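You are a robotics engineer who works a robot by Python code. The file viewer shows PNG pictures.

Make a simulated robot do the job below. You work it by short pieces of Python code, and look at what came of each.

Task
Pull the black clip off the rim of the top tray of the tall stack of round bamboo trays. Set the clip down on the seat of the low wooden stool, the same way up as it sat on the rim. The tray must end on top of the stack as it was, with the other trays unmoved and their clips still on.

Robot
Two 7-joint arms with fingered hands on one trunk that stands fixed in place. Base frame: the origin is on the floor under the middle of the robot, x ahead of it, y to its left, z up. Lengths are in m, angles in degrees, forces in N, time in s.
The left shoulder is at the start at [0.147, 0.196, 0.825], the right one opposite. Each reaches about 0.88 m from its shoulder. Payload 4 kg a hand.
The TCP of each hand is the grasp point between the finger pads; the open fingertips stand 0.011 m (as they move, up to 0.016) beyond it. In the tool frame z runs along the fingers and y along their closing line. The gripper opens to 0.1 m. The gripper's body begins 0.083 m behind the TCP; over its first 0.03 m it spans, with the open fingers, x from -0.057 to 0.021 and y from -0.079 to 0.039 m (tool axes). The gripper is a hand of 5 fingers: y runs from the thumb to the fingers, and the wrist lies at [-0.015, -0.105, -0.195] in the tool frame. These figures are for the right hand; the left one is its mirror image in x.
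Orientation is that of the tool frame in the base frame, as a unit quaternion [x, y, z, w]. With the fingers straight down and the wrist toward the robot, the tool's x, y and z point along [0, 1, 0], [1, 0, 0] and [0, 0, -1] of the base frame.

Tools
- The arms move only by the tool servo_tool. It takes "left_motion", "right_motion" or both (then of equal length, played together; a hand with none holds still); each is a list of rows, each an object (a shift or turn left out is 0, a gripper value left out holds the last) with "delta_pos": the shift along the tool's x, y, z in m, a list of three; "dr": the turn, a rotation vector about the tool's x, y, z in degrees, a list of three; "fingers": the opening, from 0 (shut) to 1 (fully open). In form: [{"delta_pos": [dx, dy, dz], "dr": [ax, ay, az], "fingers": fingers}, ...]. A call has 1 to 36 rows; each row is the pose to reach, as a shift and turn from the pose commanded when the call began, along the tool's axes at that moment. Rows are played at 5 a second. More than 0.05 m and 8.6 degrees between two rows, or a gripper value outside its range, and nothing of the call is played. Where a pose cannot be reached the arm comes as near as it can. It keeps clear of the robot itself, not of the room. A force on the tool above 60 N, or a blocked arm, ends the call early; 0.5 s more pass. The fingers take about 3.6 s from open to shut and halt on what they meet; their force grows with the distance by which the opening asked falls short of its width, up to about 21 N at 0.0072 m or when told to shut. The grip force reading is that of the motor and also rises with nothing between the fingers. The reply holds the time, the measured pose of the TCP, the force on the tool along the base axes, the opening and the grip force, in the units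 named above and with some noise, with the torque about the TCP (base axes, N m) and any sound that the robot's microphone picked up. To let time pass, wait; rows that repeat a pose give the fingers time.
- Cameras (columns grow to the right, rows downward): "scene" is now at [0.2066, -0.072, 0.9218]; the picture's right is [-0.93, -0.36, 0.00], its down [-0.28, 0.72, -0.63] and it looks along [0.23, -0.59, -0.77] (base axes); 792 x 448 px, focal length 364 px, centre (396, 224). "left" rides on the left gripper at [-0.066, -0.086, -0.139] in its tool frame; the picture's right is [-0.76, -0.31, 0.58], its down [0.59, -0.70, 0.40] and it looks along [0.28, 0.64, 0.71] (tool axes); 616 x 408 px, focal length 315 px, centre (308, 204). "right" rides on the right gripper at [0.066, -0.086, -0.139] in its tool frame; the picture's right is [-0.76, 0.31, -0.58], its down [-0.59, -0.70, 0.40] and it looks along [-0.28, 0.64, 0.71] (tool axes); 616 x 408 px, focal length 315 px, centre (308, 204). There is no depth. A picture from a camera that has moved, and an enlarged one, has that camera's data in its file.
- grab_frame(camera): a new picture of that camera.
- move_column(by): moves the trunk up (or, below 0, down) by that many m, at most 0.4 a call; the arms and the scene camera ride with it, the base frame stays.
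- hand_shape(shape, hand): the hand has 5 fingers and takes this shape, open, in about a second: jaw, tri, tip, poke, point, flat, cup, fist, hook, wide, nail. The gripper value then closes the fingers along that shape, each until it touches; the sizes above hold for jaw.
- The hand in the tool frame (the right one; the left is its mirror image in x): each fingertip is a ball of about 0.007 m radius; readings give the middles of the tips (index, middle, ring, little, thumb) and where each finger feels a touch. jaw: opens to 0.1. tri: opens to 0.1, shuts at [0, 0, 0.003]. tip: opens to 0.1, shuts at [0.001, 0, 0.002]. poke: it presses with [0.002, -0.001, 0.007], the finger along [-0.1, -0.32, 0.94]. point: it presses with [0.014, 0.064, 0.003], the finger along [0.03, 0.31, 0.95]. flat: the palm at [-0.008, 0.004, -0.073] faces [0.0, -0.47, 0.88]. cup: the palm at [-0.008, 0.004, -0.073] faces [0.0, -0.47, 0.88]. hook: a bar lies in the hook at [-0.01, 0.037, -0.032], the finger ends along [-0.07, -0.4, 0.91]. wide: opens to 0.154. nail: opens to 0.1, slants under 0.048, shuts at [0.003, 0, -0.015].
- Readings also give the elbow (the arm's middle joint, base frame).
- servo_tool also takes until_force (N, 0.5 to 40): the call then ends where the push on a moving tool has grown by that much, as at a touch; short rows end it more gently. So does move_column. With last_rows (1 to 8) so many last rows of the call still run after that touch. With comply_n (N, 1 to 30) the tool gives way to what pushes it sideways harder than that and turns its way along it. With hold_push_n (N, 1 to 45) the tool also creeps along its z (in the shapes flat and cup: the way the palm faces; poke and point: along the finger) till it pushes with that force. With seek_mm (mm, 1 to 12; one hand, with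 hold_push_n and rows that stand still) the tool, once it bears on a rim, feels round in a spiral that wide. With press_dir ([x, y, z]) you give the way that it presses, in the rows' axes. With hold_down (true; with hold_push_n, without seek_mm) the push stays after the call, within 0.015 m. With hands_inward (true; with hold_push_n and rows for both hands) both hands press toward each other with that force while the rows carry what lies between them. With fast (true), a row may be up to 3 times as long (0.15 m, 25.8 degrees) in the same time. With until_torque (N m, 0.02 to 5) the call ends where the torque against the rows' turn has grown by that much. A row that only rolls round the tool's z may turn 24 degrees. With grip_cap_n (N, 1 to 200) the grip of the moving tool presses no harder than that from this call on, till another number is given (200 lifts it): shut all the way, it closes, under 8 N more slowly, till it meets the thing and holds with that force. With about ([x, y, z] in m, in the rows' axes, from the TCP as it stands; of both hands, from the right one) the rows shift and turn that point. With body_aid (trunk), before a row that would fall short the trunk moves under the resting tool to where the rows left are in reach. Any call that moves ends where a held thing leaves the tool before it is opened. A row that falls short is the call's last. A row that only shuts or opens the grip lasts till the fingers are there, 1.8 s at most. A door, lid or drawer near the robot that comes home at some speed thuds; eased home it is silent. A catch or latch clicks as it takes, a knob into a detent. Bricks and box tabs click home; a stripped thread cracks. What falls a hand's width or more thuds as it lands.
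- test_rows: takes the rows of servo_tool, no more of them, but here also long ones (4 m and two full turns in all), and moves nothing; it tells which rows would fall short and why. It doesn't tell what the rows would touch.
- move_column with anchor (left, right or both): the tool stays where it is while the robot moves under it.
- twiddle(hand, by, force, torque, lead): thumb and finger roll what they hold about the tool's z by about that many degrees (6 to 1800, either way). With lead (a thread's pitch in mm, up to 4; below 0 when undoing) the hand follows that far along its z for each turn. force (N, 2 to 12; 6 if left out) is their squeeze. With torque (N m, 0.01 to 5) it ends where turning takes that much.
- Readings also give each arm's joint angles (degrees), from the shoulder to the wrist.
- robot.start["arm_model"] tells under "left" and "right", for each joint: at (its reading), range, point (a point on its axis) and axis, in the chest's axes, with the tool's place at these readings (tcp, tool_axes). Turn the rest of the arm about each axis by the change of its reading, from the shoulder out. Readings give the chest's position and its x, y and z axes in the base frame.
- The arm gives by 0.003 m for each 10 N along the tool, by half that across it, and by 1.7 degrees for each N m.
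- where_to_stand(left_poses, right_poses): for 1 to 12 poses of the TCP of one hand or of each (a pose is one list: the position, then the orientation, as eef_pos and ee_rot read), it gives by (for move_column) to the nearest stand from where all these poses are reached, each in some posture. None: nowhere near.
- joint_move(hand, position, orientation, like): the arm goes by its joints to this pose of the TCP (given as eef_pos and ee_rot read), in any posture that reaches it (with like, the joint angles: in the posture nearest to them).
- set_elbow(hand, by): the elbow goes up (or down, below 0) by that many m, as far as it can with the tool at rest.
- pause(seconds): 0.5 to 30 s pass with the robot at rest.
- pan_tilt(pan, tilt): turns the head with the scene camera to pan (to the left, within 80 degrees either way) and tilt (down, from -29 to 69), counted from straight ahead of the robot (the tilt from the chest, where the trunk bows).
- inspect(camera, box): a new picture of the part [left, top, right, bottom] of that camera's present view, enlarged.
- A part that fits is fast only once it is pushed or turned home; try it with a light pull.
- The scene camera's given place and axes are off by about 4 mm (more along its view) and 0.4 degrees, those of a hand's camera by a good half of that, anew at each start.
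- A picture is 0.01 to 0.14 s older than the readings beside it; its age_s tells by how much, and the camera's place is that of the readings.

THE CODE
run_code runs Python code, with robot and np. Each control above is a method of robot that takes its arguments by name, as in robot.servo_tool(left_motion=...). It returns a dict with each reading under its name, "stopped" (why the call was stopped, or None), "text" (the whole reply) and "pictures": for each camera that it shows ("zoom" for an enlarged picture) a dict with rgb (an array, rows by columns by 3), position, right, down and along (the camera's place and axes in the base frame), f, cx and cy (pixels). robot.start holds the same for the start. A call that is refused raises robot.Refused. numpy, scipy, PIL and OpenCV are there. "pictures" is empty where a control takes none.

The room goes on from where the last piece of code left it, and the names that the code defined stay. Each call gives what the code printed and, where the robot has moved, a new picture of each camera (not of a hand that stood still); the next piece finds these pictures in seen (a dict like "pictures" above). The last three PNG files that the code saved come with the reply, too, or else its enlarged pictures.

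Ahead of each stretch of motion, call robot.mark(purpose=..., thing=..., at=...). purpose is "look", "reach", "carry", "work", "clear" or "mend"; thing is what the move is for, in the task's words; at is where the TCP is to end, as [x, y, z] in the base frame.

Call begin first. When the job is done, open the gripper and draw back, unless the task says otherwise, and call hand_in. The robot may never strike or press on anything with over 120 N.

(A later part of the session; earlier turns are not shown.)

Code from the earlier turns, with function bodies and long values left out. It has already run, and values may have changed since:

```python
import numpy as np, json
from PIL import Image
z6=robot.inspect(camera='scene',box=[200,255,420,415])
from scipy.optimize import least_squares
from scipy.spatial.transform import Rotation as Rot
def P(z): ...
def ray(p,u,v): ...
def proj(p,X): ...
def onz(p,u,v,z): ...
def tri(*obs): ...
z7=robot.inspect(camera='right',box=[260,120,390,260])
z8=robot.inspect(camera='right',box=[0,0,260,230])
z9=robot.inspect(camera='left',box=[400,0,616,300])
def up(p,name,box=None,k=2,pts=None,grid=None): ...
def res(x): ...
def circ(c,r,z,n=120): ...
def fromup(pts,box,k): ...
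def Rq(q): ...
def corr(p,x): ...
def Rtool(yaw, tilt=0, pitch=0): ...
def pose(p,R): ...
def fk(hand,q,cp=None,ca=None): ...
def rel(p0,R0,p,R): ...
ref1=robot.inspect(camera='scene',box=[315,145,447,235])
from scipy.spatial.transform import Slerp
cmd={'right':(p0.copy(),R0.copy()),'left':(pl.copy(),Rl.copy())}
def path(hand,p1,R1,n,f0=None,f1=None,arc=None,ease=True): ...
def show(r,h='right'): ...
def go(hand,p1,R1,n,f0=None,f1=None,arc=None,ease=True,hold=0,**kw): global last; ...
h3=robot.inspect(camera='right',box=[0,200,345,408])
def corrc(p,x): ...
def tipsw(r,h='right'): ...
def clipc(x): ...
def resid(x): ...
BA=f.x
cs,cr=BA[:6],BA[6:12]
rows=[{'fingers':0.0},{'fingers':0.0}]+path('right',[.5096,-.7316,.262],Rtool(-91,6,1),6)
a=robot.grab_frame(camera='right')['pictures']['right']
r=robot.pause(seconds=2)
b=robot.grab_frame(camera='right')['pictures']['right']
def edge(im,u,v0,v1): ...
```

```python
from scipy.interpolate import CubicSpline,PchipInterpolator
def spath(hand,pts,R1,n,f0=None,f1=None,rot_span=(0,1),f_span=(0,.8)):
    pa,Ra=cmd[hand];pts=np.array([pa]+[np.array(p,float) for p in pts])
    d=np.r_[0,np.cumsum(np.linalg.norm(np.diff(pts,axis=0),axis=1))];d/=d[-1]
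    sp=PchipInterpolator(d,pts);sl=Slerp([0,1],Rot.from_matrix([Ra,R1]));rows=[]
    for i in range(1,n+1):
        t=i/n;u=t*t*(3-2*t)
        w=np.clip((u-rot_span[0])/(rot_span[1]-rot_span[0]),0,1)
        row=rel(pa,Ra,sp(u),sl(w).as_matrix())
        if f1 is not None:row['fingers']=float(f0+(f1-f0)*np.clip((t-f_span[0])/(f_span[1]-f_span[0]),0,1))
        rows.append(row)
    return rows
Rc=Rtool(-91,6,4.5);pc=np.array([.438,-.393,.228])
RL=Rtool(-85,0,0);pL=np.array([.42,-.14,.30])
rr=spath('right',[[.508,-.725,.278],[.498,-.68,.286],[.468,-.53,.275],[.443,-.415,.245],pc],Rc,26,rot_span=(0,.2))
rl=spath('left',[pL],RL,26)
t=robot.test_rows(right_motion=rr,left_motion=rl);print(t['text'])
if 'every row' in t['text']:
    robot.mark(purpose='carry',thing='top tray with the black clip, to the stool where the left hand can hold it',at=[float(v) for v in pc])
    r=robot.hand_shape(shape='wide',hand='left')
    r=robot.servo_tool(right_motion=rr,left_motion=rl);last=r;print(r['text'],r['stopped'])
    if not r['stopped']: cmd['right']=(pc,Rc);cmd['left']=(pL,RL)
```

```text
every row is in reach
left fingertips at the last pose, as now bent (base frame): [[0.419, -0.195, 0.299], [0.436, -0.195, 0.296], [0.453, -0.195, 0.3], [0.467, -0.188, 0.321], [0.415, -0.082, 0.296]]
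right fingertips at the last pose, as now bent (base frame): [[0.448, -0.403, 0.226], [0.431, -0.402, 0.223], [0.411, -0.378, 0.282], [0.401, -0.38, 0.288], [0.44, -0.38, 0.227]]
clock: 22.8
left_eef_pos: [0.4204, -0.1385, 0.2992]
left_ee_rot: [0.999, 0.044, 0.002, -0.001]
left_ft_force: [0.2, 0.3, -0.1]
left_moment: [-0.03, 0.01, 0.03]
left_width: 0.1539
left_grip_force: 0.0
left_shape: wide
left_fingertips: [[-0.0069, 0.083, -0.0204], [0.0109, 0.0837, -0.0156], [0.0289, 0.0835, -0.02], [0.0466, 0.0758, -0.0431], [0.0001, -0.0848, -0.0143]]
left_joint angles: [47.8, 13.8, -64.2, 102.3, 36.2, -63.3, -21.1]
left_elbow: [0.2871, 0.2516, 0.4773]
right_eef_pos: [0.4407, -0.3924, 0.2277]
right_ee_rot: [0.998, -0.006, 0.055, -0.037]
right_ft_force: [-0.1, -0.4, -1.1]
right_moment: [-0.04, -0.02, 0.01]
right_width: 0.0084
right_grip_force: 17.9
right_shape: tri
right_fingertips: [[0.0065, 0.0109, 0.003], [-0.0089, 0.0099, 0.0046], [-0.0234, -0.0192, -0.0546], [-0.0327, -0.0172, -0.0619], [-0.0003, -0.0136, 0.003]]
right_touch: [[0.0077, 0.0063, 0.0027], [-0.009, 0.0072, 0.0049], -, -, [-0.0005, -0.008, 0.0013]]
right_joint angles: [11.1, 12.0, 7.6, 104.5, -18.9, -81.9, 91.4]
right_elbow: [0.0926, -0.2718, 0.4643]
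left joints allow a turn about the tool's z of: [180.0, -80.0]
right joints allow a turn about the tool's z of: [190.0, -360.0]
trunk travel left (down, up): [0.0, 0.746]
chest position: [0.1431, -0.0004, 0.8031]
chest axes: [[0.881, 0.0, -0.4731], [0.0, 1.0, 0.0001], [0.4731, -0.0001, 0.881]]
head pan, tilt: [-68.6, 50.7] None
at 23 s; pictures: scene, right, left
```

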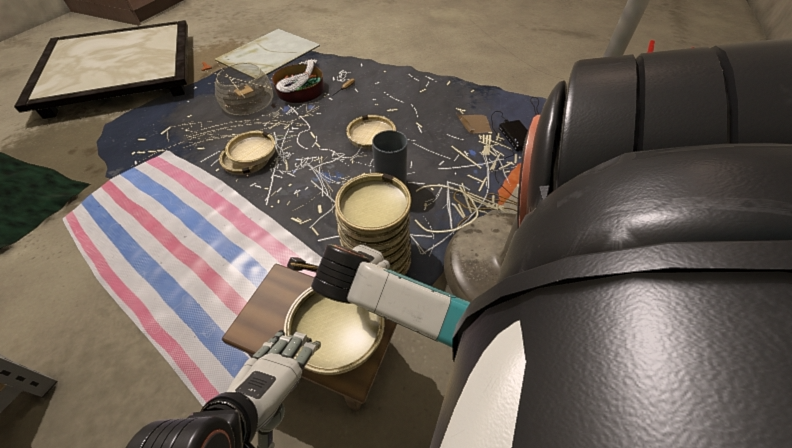

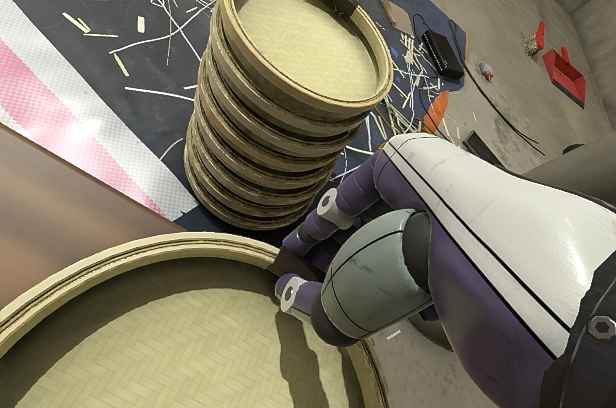

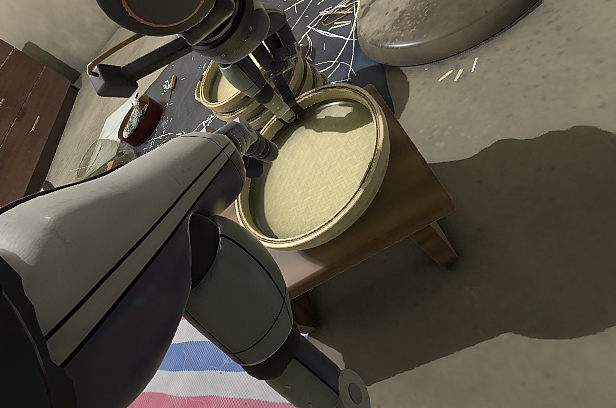

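```python
overR=last
o0=robot.inspect(camera='scene',box=[315,145,447,235])
o1=robot.inspect(camera='right',box=[235,205,365,325])
o2=robot.inspect(camera='left',box=[200,70,470,270])
o3=robot.inspect(camera='scene',box=[265,270,415,400])
```

```text
at 23 s; pictures: 115_zoom.png, 116_zoom.png, 117_zoom.png
```

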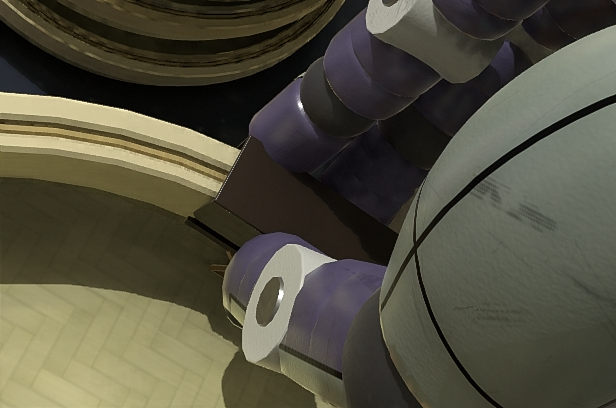

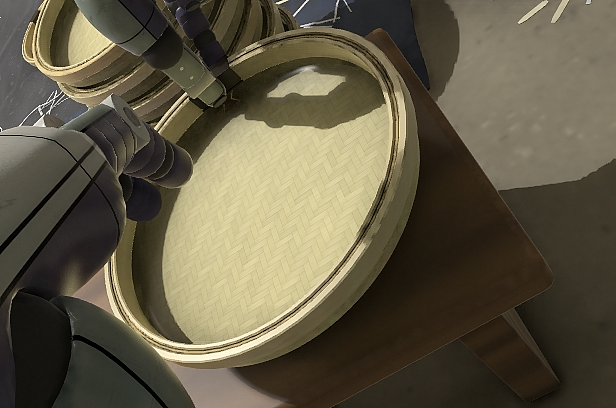

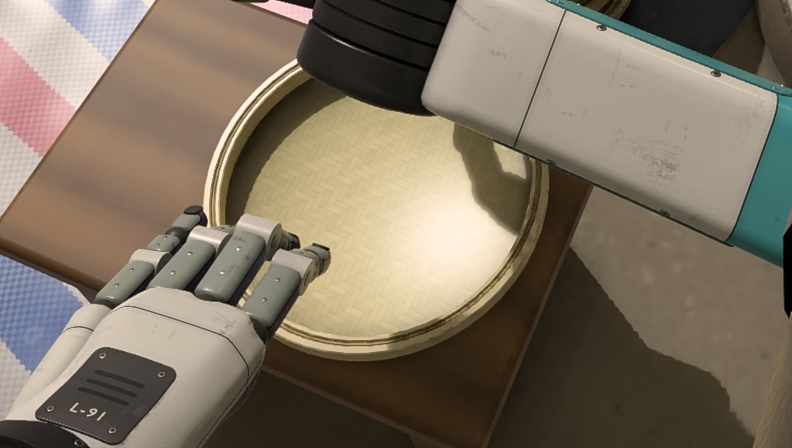

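```python
def fitrim(obs,x0,rad=.09,tilt=True,wr=.0005):
    def rs(x):
        c=x[:3];n=np.array([x[3],x[4],1]);n/=np.linalg.norm(n);r=[]
        for p,pts in obs:
            for u,v in pts:
                o,d=ray(p,u,v);X=o+d*((c-o)@n)/(d@n);r.append((np.linalg.norm(X-c)-x[5])/.0005)
        r.append((x[5]-rad)/wr)
        if not tilt:r+=[x[3]/.001,x[4]/.001]
        return r
    f=least_squares(rs,list(x0)+[0,0,rad],x_scale=.01,loss='soft_l1');return f.x,np.std(f.fun)*.5
from scipy.ndimage import map_coordinates,gaussian_filter1d
def ridge(p,x,angs,w=.005):
    g=p['rgb'].astype(float).mean(2);out=[]
    for a in np.radians(angs):
        rr=np.linspace(x[5]-w-.004,x[5]+w+.004,91);prof=0
        for da in (-.015,0,.015):
            dx,dy=rr*np.cos(a+da),rr*np.sin(a+da)
            X=np.c_[x[0]+dx,x[1]+dy,x[2]-x[3]*dx-x[4]*dy];uv=proj(p,X)
            prof=prof+map_coordinates(g,[uv[:,1]-.5,uv[:,0]-.5],order=1,mode='nearest')
            if da==0:uv0=uv
        st=rr[1]-rr[0];sm=gaussian_filter1d(prof,.001/st);k=int(round(.0033/st))
        scv=np.minimum(sm[:-2*k],sm[2*k:])-sm[k:-k];i=np.argmax(scv)
        u,v=uv0[i+k]
        if scv[i]>30 and 0<u<g.shape[1] and 0<v<g.shape[0]:out.append((u,v))
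    return out
def autorim(ps,x,it=3,tilt=True,draw=None):
    x=np.array(x,float)
    for i in range(it):
        obs=[(p,ridge(p,x,angs,w=.006 if i==0 else .003)) for p,angs in ps]
        x,e=fitrim(obs,x[:3],tilt=tilt)
    if draw:
        for j,(p,pts) in enumerate(obs):
            cc=circ(x,x[5],x[2]);cc[:,2]-=x[3]*(cc[:,0]-x[0])+x[4]*(cc[:,1]-x[1])
            up(p,f'{draw}{j}.png',k=2,pts=[(proj(p,cc),(255,0,0)),(np.array(pts),(0,0,255))])
    return x,e,[len(o[1]) for o in obs]
A=np.arange(0,360,5)
print(autorim([(corrc(P(o3),cs),np.r_[np.arange(-40,25,5),np.arange(80,215,5)]),(P(o2),np.arange(15,255,5)),(corrc(seen['right'],cr),np.arange(-75,-15,5))],[.442,-.303,.228,0,0,.09],draw='o'))
print('orig',autorim([(corrc(P(ref1),cs),A),(corrc(P(z7),cr),np.arange(0,200,5)),(corrc(P(h3),cr),np.arange(-75,-15,5))],[.512,-.642,.24,0,0,.09]))
print('orig flat',autorim([(corrc(P(ref1),cs),A),(corrc(P(z7),cr),np.arange(0,200,5)),(corrc(P(h3),cr),np.arange(-75,-15,5))],[.512,-.642,.24,0,0,.09],tilt=False))
o4=robot.inspect(camera='right',box=[180,0,420,160])
print('second',autorim([(corrc(P(o0),cs),A),(corrc(P(o4),cr),np.arange(0,230,5))],[.512,-.642,.212,0,0,.09],tilt=False))
Image.fromarray(P(o0)['rgb']).save('o2.png')
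```

```text
(array([ 0.4444, -0.3028,  0.2225,  0.004 ,  0.0022,  0.0914]), np.float64(1.705885606703492), [36, 43, 12])
orig (array([ 0.5142, -0.6421,  0.2387,  0.0037,  0.0282,  0.0903]), np.float64(0.2056743833346971), [68, 40, 12])
orig flat (array([ 0.5142, -0.6422,  0.2385,  0.0017,  0.0258,  0.0904]), np.float64(1.1821087341792922), [68, 40, 12])
second (array([ 0.5118, -0.6378,  0.2111,  0.0028,  0.0239,  0.0907]), np.float64(1.1935884368099074), [68, 38])
at 23 s; pictures: o0.png, o1.png, o2.png
```

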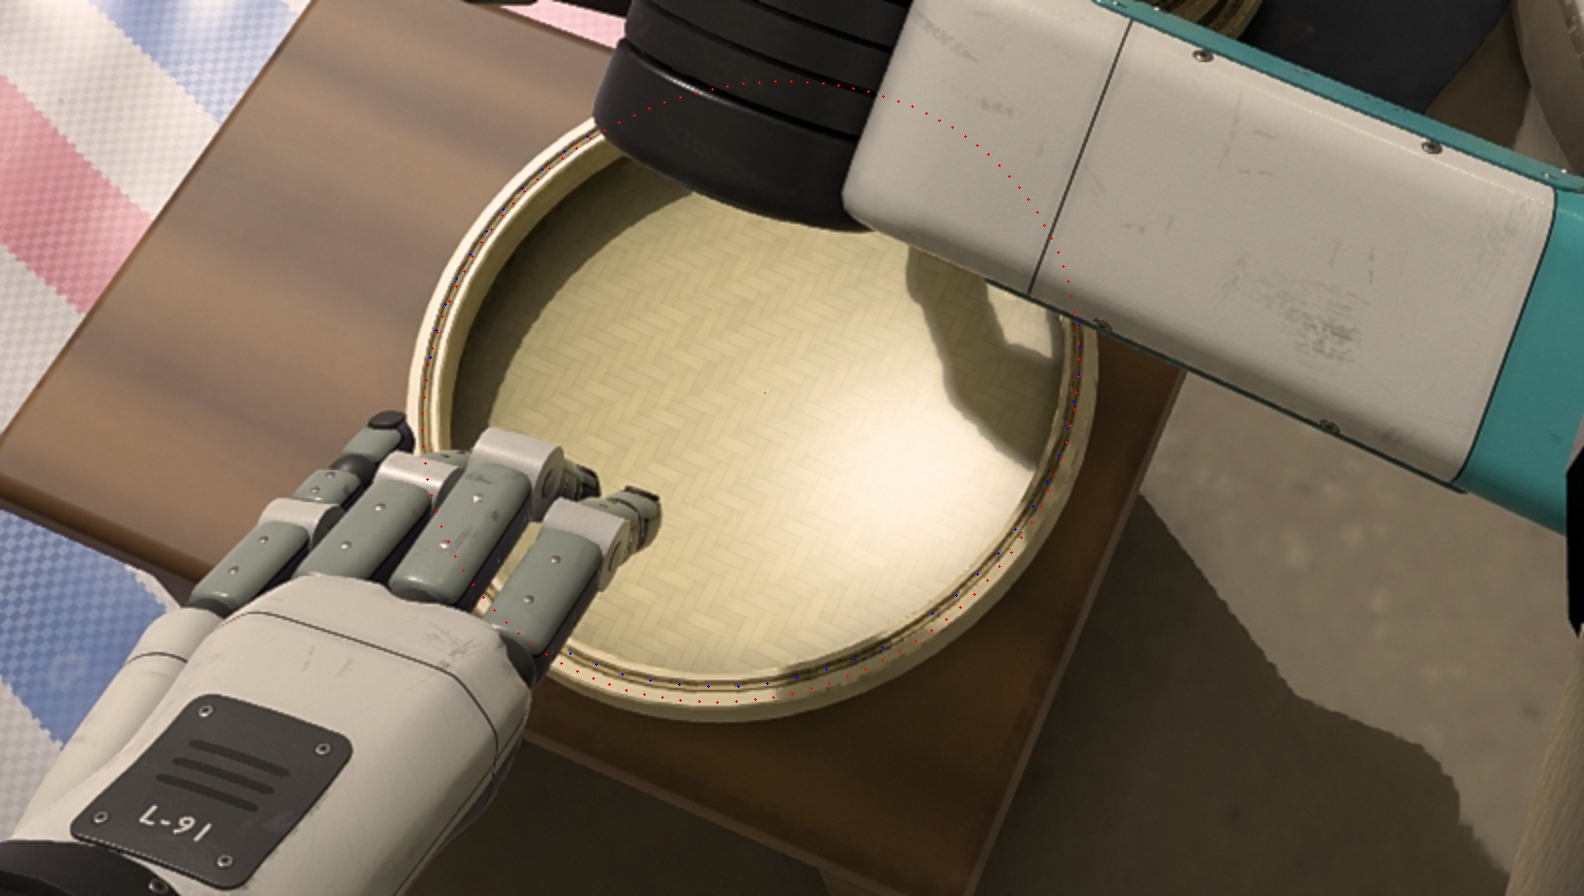

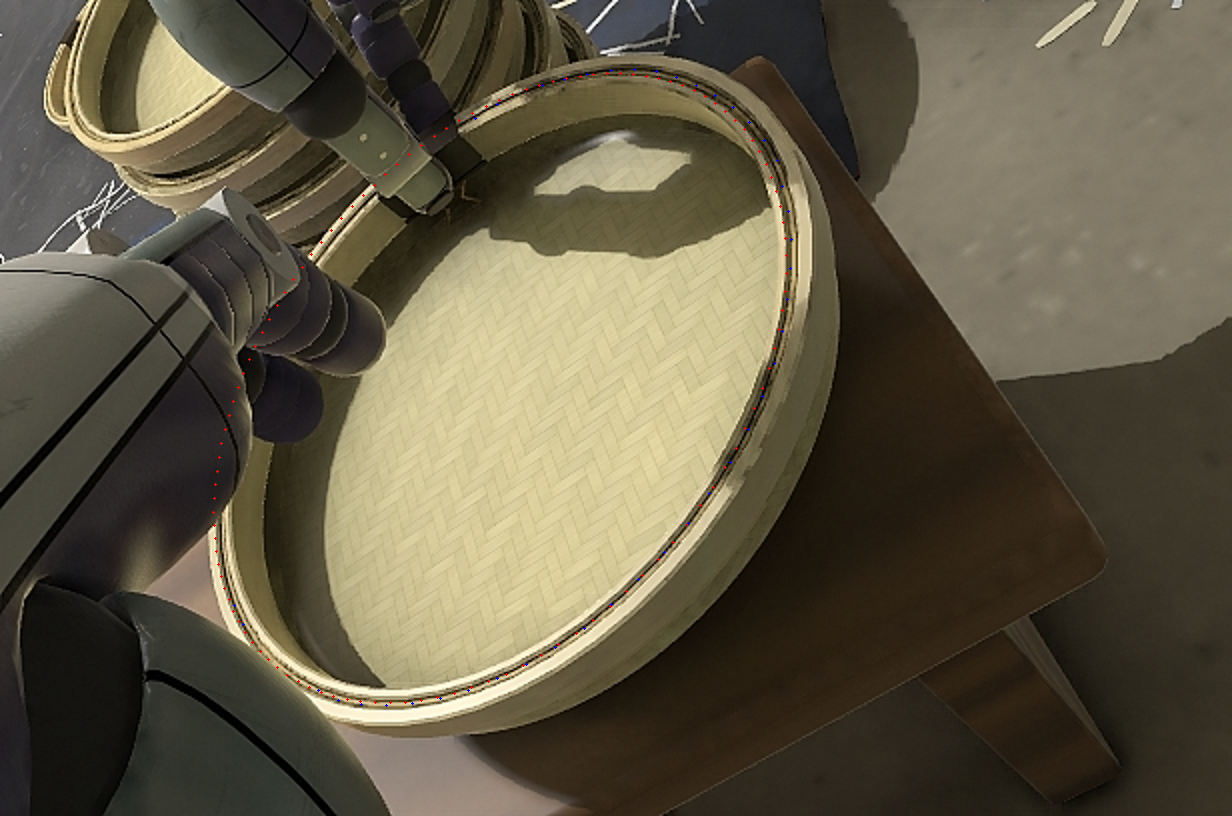

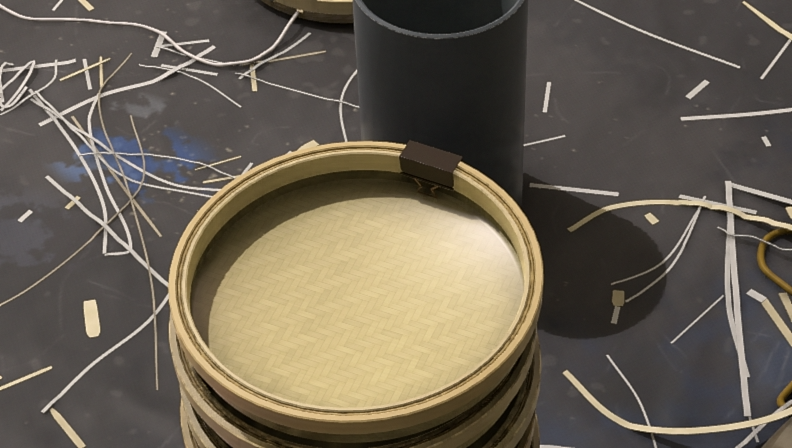

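```python
robot.mark(purpose='carry',thing='top tray with the black clip, onto the stool',at=[.438,-.393,.209])
r=go('right',[.438,-.393,.207],Rc,10,ease=False,until_force=1.5);show(r)
q1=robot.inspect(camera='right',box=[235,205,365,325])
q2=robot.inspect(camera='left',box=[200,70,470,270])
```

```text
clock: 25.2
right_eef_pos: [0.4397, -0.3933, 0.2067]
right_ee_rot: [0.998, -0.006, 0.055, -0.037]
right_ft_force: [-0.7, 0.3, -0.6]
right_moment: [-0.04, -0.01, 0.06]
right_width: 0.0102
right_grip_force: 17.7
right_shape: tri
right_fingertips: [[0.0074, 0.0098, 0.003], [-0.0105, 0.0095, 0.0038], [-0.0234, -0.0192, -0.0546], [-0.0327, -0.0172, -0.0619], [-0.0011, -0.0134, 0.003]]
right_touch: [[0.0082, 0.0062, 0.0033], [-0.0101, 0.0051, 0.0034], -, -, [-0.0008, -0.0075, 0.0024]]
right_joint angles: [11.7, 11.5, 7.3, 100.3, -19.7, -78.5, 92.7]
right_elbow: [0.0951, -0.2685, 0.4667]
right joints allow a turn about the tool's z of: [190.0, -360.0]
chest position: [0.1431, -0.0004, 0.8031]
stopped None
at 25 s; pictures: scene, right, 120_zoom.png, 121_zoom.png
```

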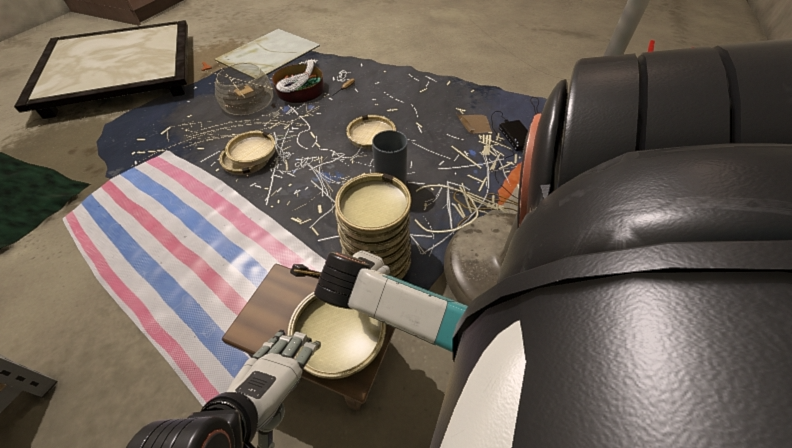

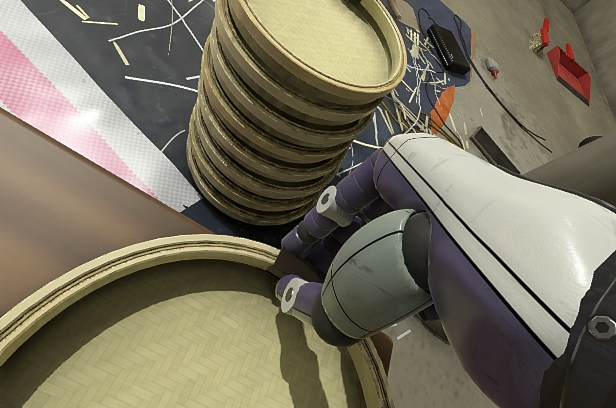

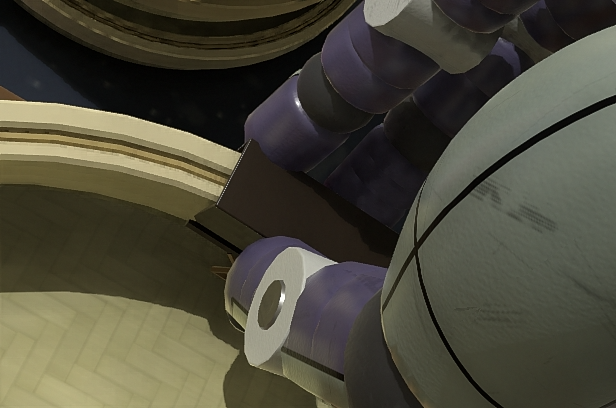

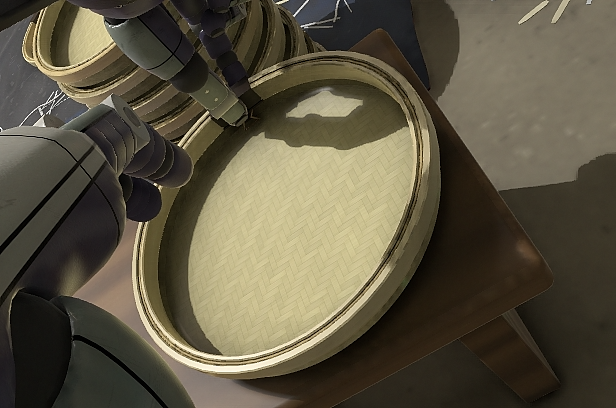

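```python
q3=robot.inspect(camera='scene',box=[265,270,415,400])
print(tri((P(q2),551,277),(P(z9),601,381)))
print(tri((P(q2),381,29),(corrc(P(z6),cs),633,163),(corrc(P(z8),cr),148,325)))
print(tri((P(z9),517,6),(corrc(P(z6),cs),295,40),(corrc(P(z8),cr),394,107)))
for p,x in ((P(o2),[.444,-.303,.224,0,0,.0903]),(P(q2),[.444,-.303,.204,0,0,.0903])):
    print(autorim([(p,np.arange(15,255,5))],x))
for p,x in ((P(o3),[.444,-.303,.224,0,0,.0903]),(P(q3),[.444,-.303,.204,0,0,.0903])):
    print(autorim([(corrc(p,cs),np.r_[np.arange(-40,25,5),np.arange(80,215,5)])],x))
q4=robot.inspect(camera='left',box=[270,200,400,275])
```

```text
(array([ 0.3416, -0.2053,  0.1485]), [0.0019184268949825976, 0.0019184268949825724])
(array([ 0.3422, -0.3984,  0.1702]), [0.004368903706380076, 0.0034409043413780884, 0.0024147660884273])
(array([ 0.6513, -0.3962,  0.1779]), [0.003820247615483068, 0.0015366690446611223, 0.0024068704457913775])
(array([ 0.4408, -0.2962,  0.2274,  0.0203, -0.0211,  0.09  ]), np.float64(0.22683878990551973), [44])
(array([ 0.4389, -0.2965,  0.2062,  0.0124, -0.011 ,  0.09  ]), np.float64(0.19289391738307318), [48])
(array([ 0.4413, -0.3009,  0.2363,  0.0273, -0.0198,  0.09  ]), np.float64(0.15027128315265625), [35])
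(array([ 0.4398, -0.3019,  0.2133,  0.0122, -0.0128,  0.09  ]), np.float64(0.1323684055387453), [35])
at 25 s; pictures: 123_zoom.png, 124_zoom.png
```

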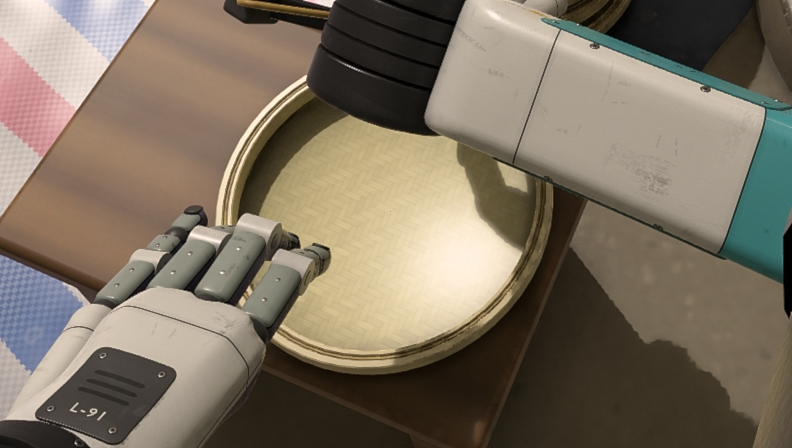

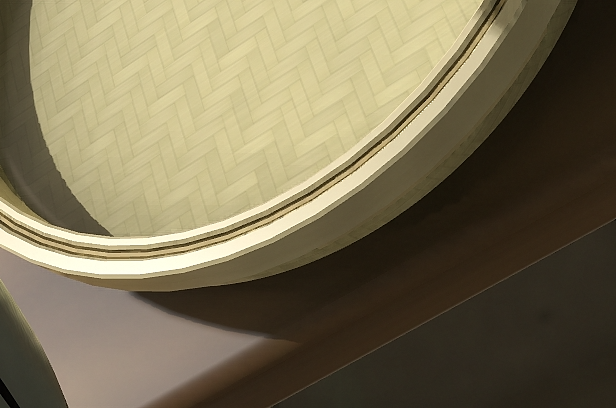

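```python
robot.mark(purpose='carry',thing='top tray with the black clip, onto the stool',at=[.438,-.394,.202])
r=go('right',[.438,-.394,.201],Rc,6,ease=False,until_force=1.2);show(r)
q1=robot.inspect(camera='right',box=[235,205,365,325])
q2=robot.inspect(camera='left',box=[200,70,470,270])
print(autorim([(P(q2),np.arange(15,255,5))],[.44,-.298,.203,0,0,.09]))
q4=robot.inspect(camera='left',box=[270,200,400,275])
```

```text
clock: 27.0
right_eef_pos: [0.4391, -0.3944, 0.2021]
right_ee_rot: [0.998, -0.006, 0.055, -0.037]
right_ft_force: [-0.5, 0.3, 0.1]
right_moment: [-0.04, -0.01, -0.01]
right_width: 0.0102
right_grip_force: 17.6
right_shape: tri
right_fingertips: [[0.0074, 0.0098, 0.003], [-0.0105, 0.0095, 0.0038], [-0.0234, -0.0192, -0.0546], [-0.0327, -0.0172, -0.0619], [-0.0011, -0.0134, 0.003]]
right_touch: [[0.008, 0.0061, 0.0027], [-0.0106, 0.0055, 0.0036], -, -, [-0.0007, -0.008, 0.0016]]
right_joint angles: [11.9, 11.4, 7.2, 99.3, -19.9, -77.7, 92.9]
right_elbow: [0.0958, -0.2697, 0.4643]
right joints allow a turn about the tool's z of: [190.0, -360.0]
chest position: [0.1431, -0.0004, 0.8031]
stopped in row 6 (right hand): the force on the tool changed by as much as was asked; the commanded pose now lies on the row's line, as far along as the tool got
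stopped stopped in row 6 (right hand): the force on the tool changed by as much as was asked; the commanded pose now lies on the row's line, as far along as the tool got
(array([ 0.4388, -0.2967,  0.2017,  0.0054, -0.013 ,  0.09  ]), np.float64(0.18662118339114833), [48])
at 27 s; pictures: scene, right, 126_zoom.png, 127_zoom.png, 128_zoom.png
```

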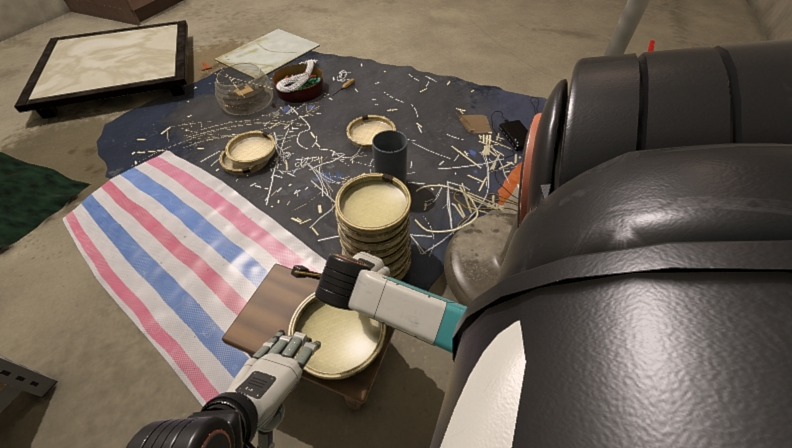

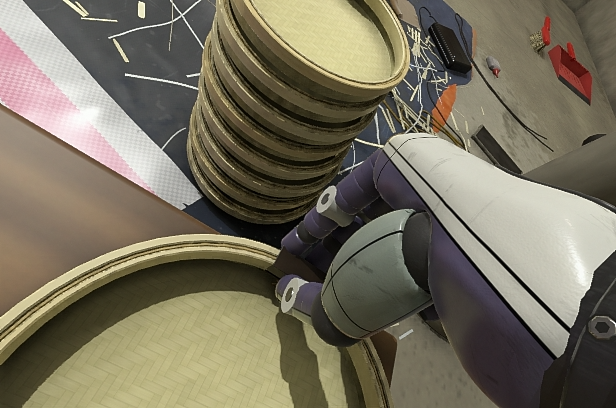

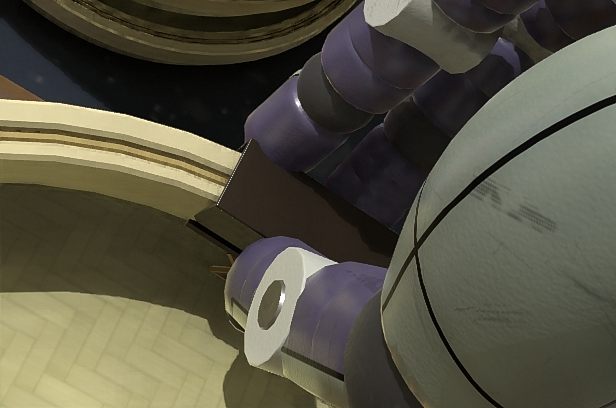

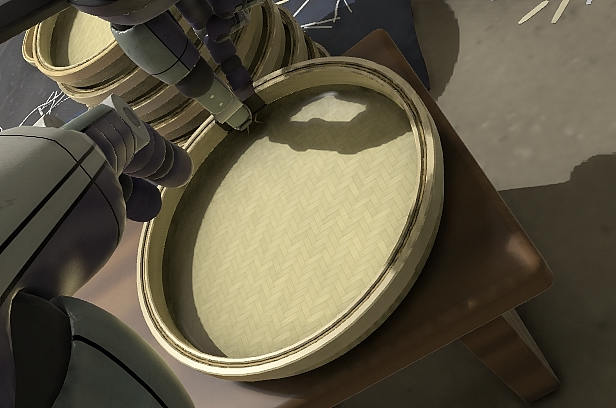

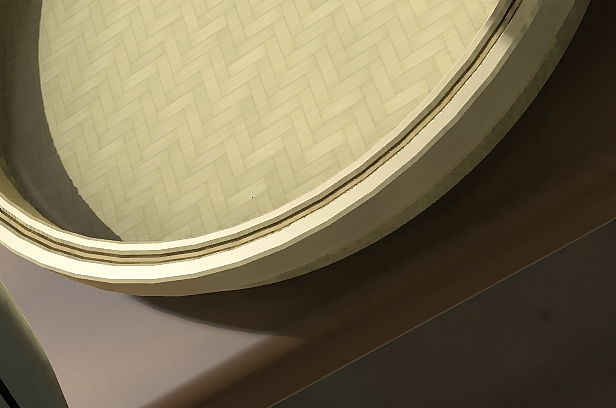

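```python
cmd['right']=(np.array([.438,-.3939,.2021]),Rc)
tipL=np.array([.0109,.0837,-.0156])
def Lp(x,y,z): return np.array([x,y,z])-RL@tipL
pe=Lp(.44,-.32,.196)
rl=spath('left',[Lp(.439,-.275,.272),Lp(.44,-.312,.228),pe],RL,12)
t=robot.test_rows(left_motion=rl+[rel(*cmd['left'],Lp(.44,-.32,.17),RL)]);print(t['text'])
if 'every row' in t['text']:
    robot.mark(purpose='reach',thing='top tray, to hold it down',at=[float(v) for v in Lp(.44,-.32,.182)])
    r=robot.servo_tool(left_motion=rl);last=r;show(r,'left')
    if not r['stopped']:
        cmd['left']=(pe,RL)
        if abs(r['left_ft_force'][2])<2:
            r=go('left',Lp(.44,-.32,.172),RL,12,ease=False,until_force=3);print(r['text'])
    q1=robot.inspect(camera='right',box=[235,205,365,325])
```

```text
every row is in reach
left fingertips at the last pose, as now bent (base frame): [[0.424, -0.319, 0.174], [0.441, -0.319, 0.17], [0.458, -0.318, 0.174], [0.476, -0.308, 0.197], [0.415, -0.152, 0.168]]
clock: 29.9
left_eef_pos: [0.4232, -0.237, 0.1806]
left_ee_rot: [0.999, 0.044, 0.002, -0.001]
left_ft_force: [-0.5, 0.7, -1.0]
left_moment: [0.0, 0.01, -0.02]
left_width: 0.1539
left_grip_force: 0.0
left_shape: wide
left_fingertips: [[-0.0069, 0.083, -0.0204], [0.0109, 0.0837, -0.0156], [0.0289, 0.0835, -0.02], [0.0466, 0.0758, -0.0431], [0.0001, -0.0848, -0.0143]]
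left_joint angles: [55.0, -3.9, -80.2, 62.6, 40.5, -38.1, -22.3]
left_elbow: [0.3183, 0.1411, 0.4934]
left joints allow a turn about the tool's z of: [50.0, -60.0]
chest position: [0.142, 0.0005, 0.8032]
stopped None
clock: 32.2
left_eef_pos: [0.4226, -0.2382, 0.1668]
left_ee_rot: [0.999, 0.044, 0.002, 0.003]
left_ft_force: [0.8, -0.5, 1.3]
left_moment: [-0.14, -0.02, 0.02]
left_width: 0.1539
left_grip_force: 0.0
left_shape: wide
left_fingertips: [[-0.0069, 0.083, -0.0204], [0.0114, 0.0838, -0.018], [0.0289, 0.0835, -0.02], [0.0466, 0.0758, -0.0431], [0.0001, -0.0848, -0.0143]]
left_touch: [-, [0.0107, 0.0841, -0.0113], -, -, -]
left_joint angles: [56.7, -4.6, -84.2, 58.8, 43.9, -33.4, -22.1]
left_elbow: [0.3269, 0.1409, 0.4983]
right_eef_pos: [0.4391, -0.3944, 0.2021]
right_ee_rot: [0.998, -0.007, 0.055, -0.038]
right_ft_force: [-1.0, 0.3, -0.6]
right_moment: [0.03, -0.02, 0.0]
right_width: 0.0089
right_grip_force: 18.2
right_shape: tri
right_fingertips: [[0.0082, 0.01, 0.0032], [-0.0073, 0.0108, 0.0031], [-0.0234, -0.0192, -0.0546], [-0.0327, -0.0172, -0.0619], [-0.0016, -0.0129, 0.0029]]
right_touch: [[0.0077, 0.005, 0.003], [-0.0083, 0.0049, 0.0035], -, -, [0.0001, -0.0086, 0.0035]]
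right_joint angles: [11.9, 11.4, 7.3, 99.2, -19.8, -77.7, 92.9]
right_elbow: [0.0958, -0.2697, 0.4643]
left joints allow a turn about the tool's z of: [40.0, -60.0]
trunk travel left (down, up): [-0.001, 0.746]
chest position: [0.1418, 0.0005, 0.8036]
chest axes: [[0.8813, 0.0001, -0.4726], [0.0, 1.0, 0.0001], [0.4726, -0.0001, 0.8813]]
head pan, tilt: [-68.6, 50.7]
stopped in row 9 (left hand): the force on the tool changed by as much as was asked; the commanded pose now lies on the row's line, as far along as the tool got
at 32 s; pictures: scene, left, 133_zoom.png
```

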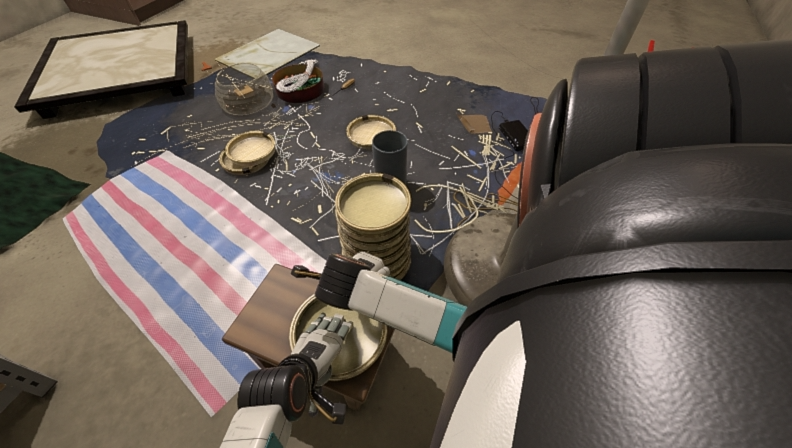

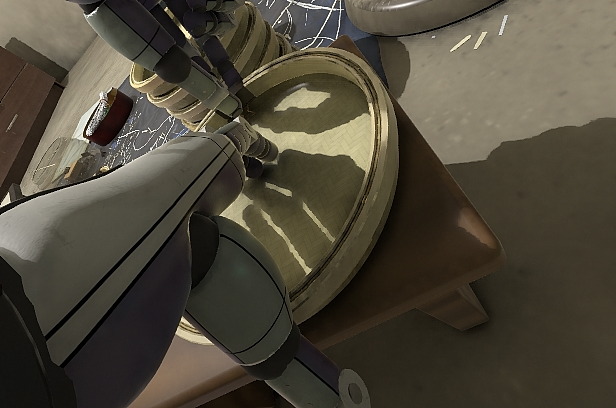

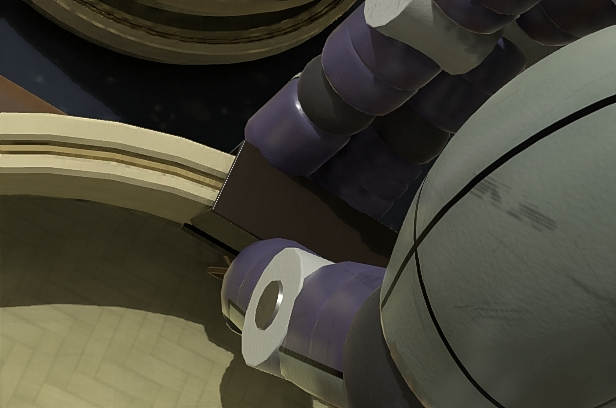

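```python
cmd['left']=(np.r_[pe[:2],.1668],RL)
robot.mark(purpose='work',thing='top tray, held down',at=[float(pe[0]),float(pe[1]),.159])
r=go('left',np.r_[pe[:2],.156],RL,8,ease=False,until_force=7);print(r['text'])
q1=robot.inspect(camera='right',box=[235,205,365,325])
q2=robot.inspect(camera='left',box=[150,30,450,350])
print(autorim([(P(q2),np.r_[np.arange(120,255,5)])],[.44,-.298,.2,0,0,.09]))
q3=robot.inspect(camera='scene',box=[265,270,415,400])
print(autorim([(corrc(P(q3),cs),np.r_[np.arange(-40,25,5),np.arange(110,215,5)])],[.44,-.302,.206,0,0,.09]))
```

```text
clock: 34.0
left_eef_pos: [0.4235, -0.2392, 0.1653]
left_ee_rot: [0.999, 0.045, 0.001, 0.009]
left_ft_force: [-0.1, 0.0, 4.6]
left_moment: [-0.38, -0.08, -0.01]
left_width: 0.1537
left_grip_force: 0.1
left_shape: wide
left_fingertips: [[-0.0069, 0.083, -0.0204], [0.0107, 0.0838, -0.0161], [0.0289, 0.0835, -0.02], [0.0466, 0.0758, -0.0431], [0.0001, -0.0848, -0.0143]]
left_touch: [-, [0.0112, 0.084, -0.0106], -, -, -]
left_joint angles: [56.5, -4.6, -84.1, 58.4, 44.8, -32.6, -23.1]
left_elbow: [0.3234, 0.1411, 0.4974]
right_eef_pos: [0.4391, -0.3945, 0.202]
right_ee_rot: [0.998, -0.006, 0.055, -0.037]
right_ft_force: [-0.9, 0.3, -1.4]
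right_moment: [-0.04, 0.0, 0.03]
right_width: 0.0091
right_grip_force: 17.7
right_shape: tri
right_fingertips: [[0.0082, 0.01, 0.0032], [-0.007, 0.0097, 0.0039], [-0.0234, -0.0192, -0.0546], [-0.0327, -0.0172, -0.0619], [0.0004, -0.0143, 0.0027]]
right_touch: [[0.0082, 0.0055, 0.0031], [-0.0068, 0.0059, 0.0043], -, -, [0.0002, -0.0091, 0.0023]]
right_joint angles: [11.9, 11.4, 7.2, 99.2, -19.8, -77.7, 92.9]
right_elbow: [0.0958, -0.2697, 0.4643]
left joints allow a turn about the tool's z of: [40.0, -60.0]
trunk travel left (down, up): [-0.001, 0.746]
chest position: [0.1417, 0.0006, 0.8036]
chest axes: [[0.8813, 0.0, -0.4725], [0.0, 1.0, 0.0], [0.4725, 0.0, 0.8813]]
head pan, tilt: [-68.6, 50.7]
stopped in row 6 (left hand): the force on the tool changed by as much as was asked; the commanded pose now lies on the row's line, as far along as the tool got
(array([ 0.4358, -0.2981,  0.1977,  0.0056,  0.0023,  0.09  ]), np.float64(0.25239764135994563), [25])
(array([ 0.436 , -0.3006,  0.2107,  0.0138,  0.0046,  0.09  ]), np.float64(0.16252529926012546), [27])
at 34 s; pictures: scene, 136_zoom.png, 137_zoom.png, 138_zoom.png
```

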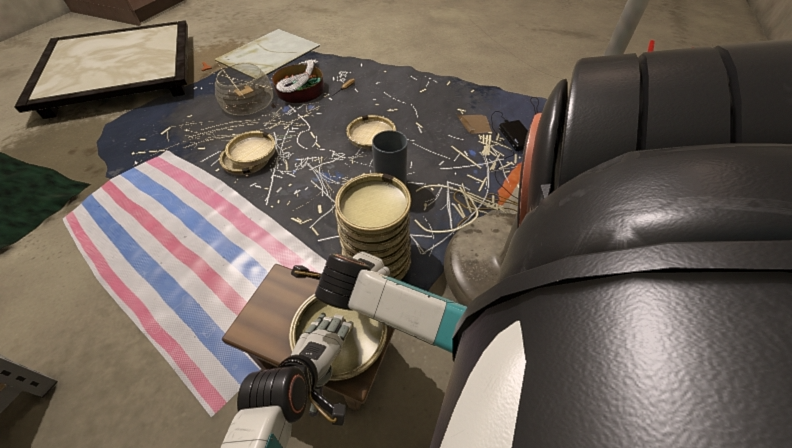

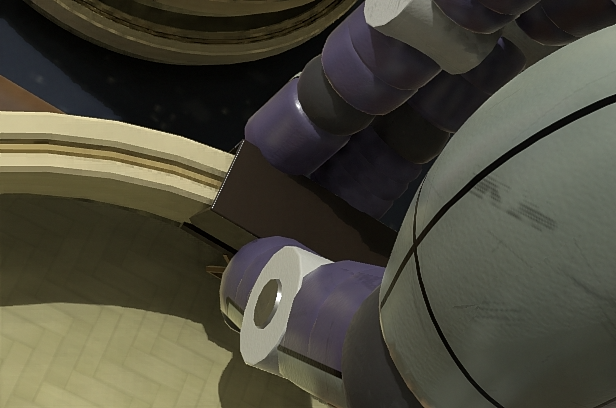

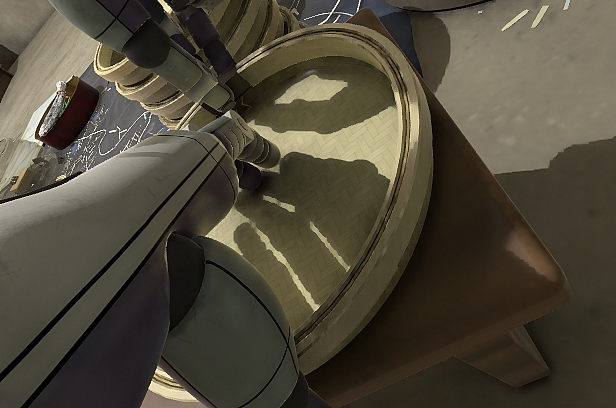

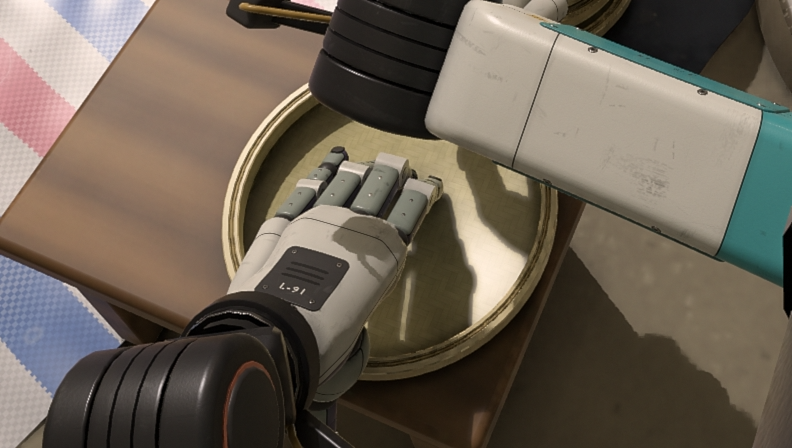

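```python
cmd['left']=(np.r_[pe[:2],.1638],RL)
pullStart=last;pullPic=q1
robot.mark(purpose='work',thing='black clip, off the rim',at=[.438,-.3939,.2101])
pr=np.array([.438,-.3939,.2101]);plf=np.r_[pe[:2],.1613]
rr=path('right',pr,Rc,6,ease=False);rl=path('left',plf,RL,2,ease=False);rl+=[dict(rl[-1]) for _ in range(4)]
r=robot.servo_tool(right_motion=rr,left_motion=rl);last=r;print(r['text'],r['stopped'])
if not r['stopped']:cmd['right']=(pr,Rc);cmd['left']=(plf,RL)
q1=robot.inspect(camera='right',box=[235,205,365,325])
q2=robot.inspect(camera='left',box=[180,60,300,150])
```

```text
clock: 35.6
left_eef_pos: [0.4239, -0.2384, 0.1637]
left_ee_rot: [0.999, 0.046, 0.004, 0.01]
left_ft_force: [-1.0, 1.2, 6.6]
left_moment: [-0.63, -0.17, 0.01]
left_width: 0.1538
left_grip_force: 0.1
left_shape: wide
left_fingertips: [[-0.0069, 0.083, -0.0204], [0.0107, 0.0847, -0.0161], [0.0289, 0.0835, -0.02], [0.0466, 0.0758, -0.0431], [0.0001, -0.0848, -0.0143]]
left_touch: [-, [0.01, 0.0847, -0.0122], -, -, -]
left_joint angles: [56.4, -4.7, -84.1, 58.2, 44.4, -32.2, -23.0]
left_elbow: [0.3205, 0.1407, 0.4961]
right_eef_pos: [0.4387, -0.3934, 0.2089]
right_ee_rot: [0.998, -0.007, 0.055, -0.037]
right_ft_force: [-0.2, 0.5, -0.5]
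right_moment: [-0.02, 0.01, -0.02]
right_width: 0.0096
right_grip_force: 17.7
right_shape: tri
right_fingertips: [[0.0082, 0.01, 0.0032], [-0.0061, 0.0098, 0.0031], [-0.0234, -0.0192, -0.0546], [-0.0327, -0.0172, -0.0619], [0.0013, -0.0132, 0.0025]]
right_touch: [[0.0084, 0.0059, 0.003], [-0.0059, 0.0051, 0.0038], -, -, [0.0015, -0.0089, 0.0032]]
right_joint angles: [11.5, 13.1, 6.0, 100.8, -18.6, -79.5, 94.1]
right_elbow: [0.0929, -0.2758, 0.4667]
left joints allow a turn about the tool's z of: [40.0, -60.0]
right joints allow a turn about the tool's z of: [190.0, -360.0]
trunk travel left (down, up): [-0.001, 0.746]
chest position: [0.1416, 0.0007, 0.8035]
chest axes: [[0.8813, -0.0001, -0.4725], [0.0, 1.0, -0.0002], [0.4725, 0.0002, 0.8813]]
head pan, tilt: [-68.6, 50.7]
heard: pop None
at 36 s; pictures: scene, right, 141_zoom.png, 142_zoom.png
```

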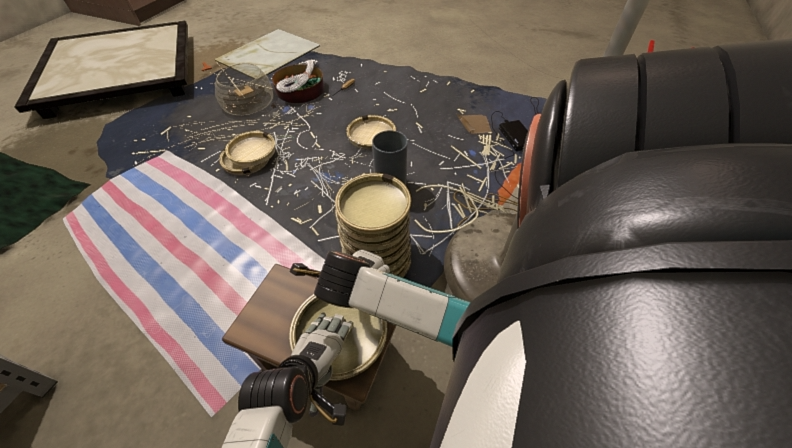

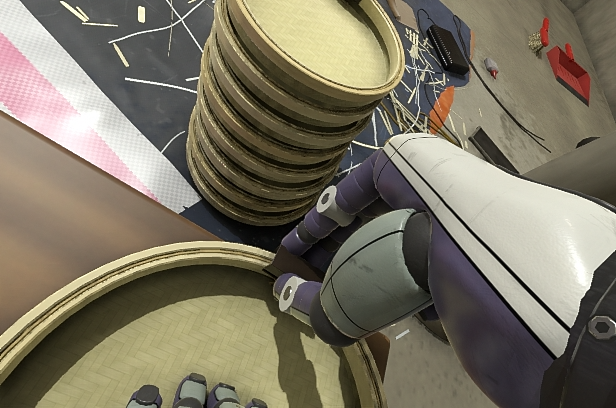

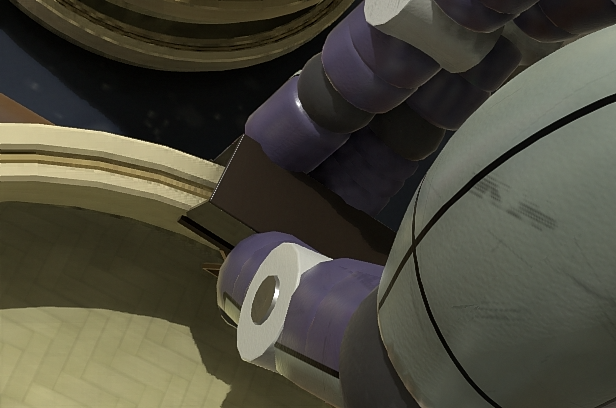

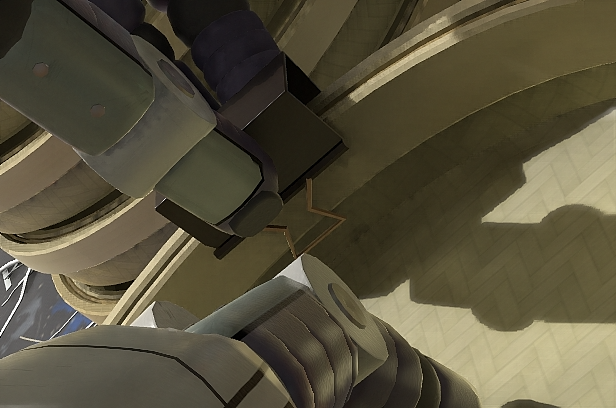

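```python
robot.mark(purpose='work',thing='black clip, off the rim',at=[.438,-.3939,.243])
r=go('right',[.438,-.3939,.243],Rc,9,None,0.0,grip_cap_n=8);print(r['text'],r['stopped'])
u1=robot.inspect(camera='right',box=[235,205,365,325])
u2=robot.inspect(camera='left',box=[130,30,270,135])
```

```text
clock: 37.7
left_eef_pos: [0.4239, -0.2386, 0.1636]
left_ee_rot: [0.999, 0.047, 0.004, 0.009]
left_ft_force: [0.2, 0.9, 7.0]
left_moment: [-0.57, -0.13, 0.03]
left_width: 0.1541
left_grip_force: 0.0
left_shape: wide
left_fingertips: [[-0.0069, 0.083, -0.0204], [0.0108, 0.0842, -0.0161], [0.0289, 0.0835, -0.02], [0.0466, 0.0758, -0.0431], [0.0001, -0.0848, -0.0143]]
left_touch: [-, [0.0104, 0.0844, -0.0122], -, -, -]
left_joint angles: [56.4, -4.8, -84.1, 58.1, 44.3, -32.2, -23.0]
left_elbow: [0.3205, 0.1407, 0.4961]
right_eef_pos: [0.44, -0.3946, 0.2423]
right_ee_rot: [0.998, -0.006, 0.055, -0.037]
right_ft_force: [-0.2, -0.6, -0.3]
right_moment: [0.01, 0.01, 0.01]
right_width: 0.0088
right_grip_force: 8.0
right_shape: tri
right_fingertips: [[0.0085, 0.0106, 0.0028], [-0.0098, 0.01, 0.0042], [-0.0234, -0.0192, -0.0546], [-0.0327, -0.0172, -0.0619], [0.001, -0.0136, 0.0032]]
right_touch: [[0.0087, 0.0056, 0.0029], [-0.0088, 0.0053, 0.0038], -, -, [0.0009, -0.0093, 0.0035]]
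right_joint angles: [10.7, 13.4, 7.3, 107.1, -17.5, -84.5, 91.3]
right_elbow: [0.0865, -0.2783, 0.4673]
right joints allow a turn about the tool's z of: [190.0, -360.0]
trunk travel left (down, up): [-0.001, 0.746]
chest position: [0.1417, 0.0007, 0.8034]
chest axes: [[0.8813, -0.0001, -0.4726], [0.0, 1.0, -0.0002], [0.4726, 0.0001, 0.8813]]
head pan, tilt: [-68.6, 50.7] None
at 38 s; pictures: scene, right, 145_zoom.png, 146_zoom.png
```

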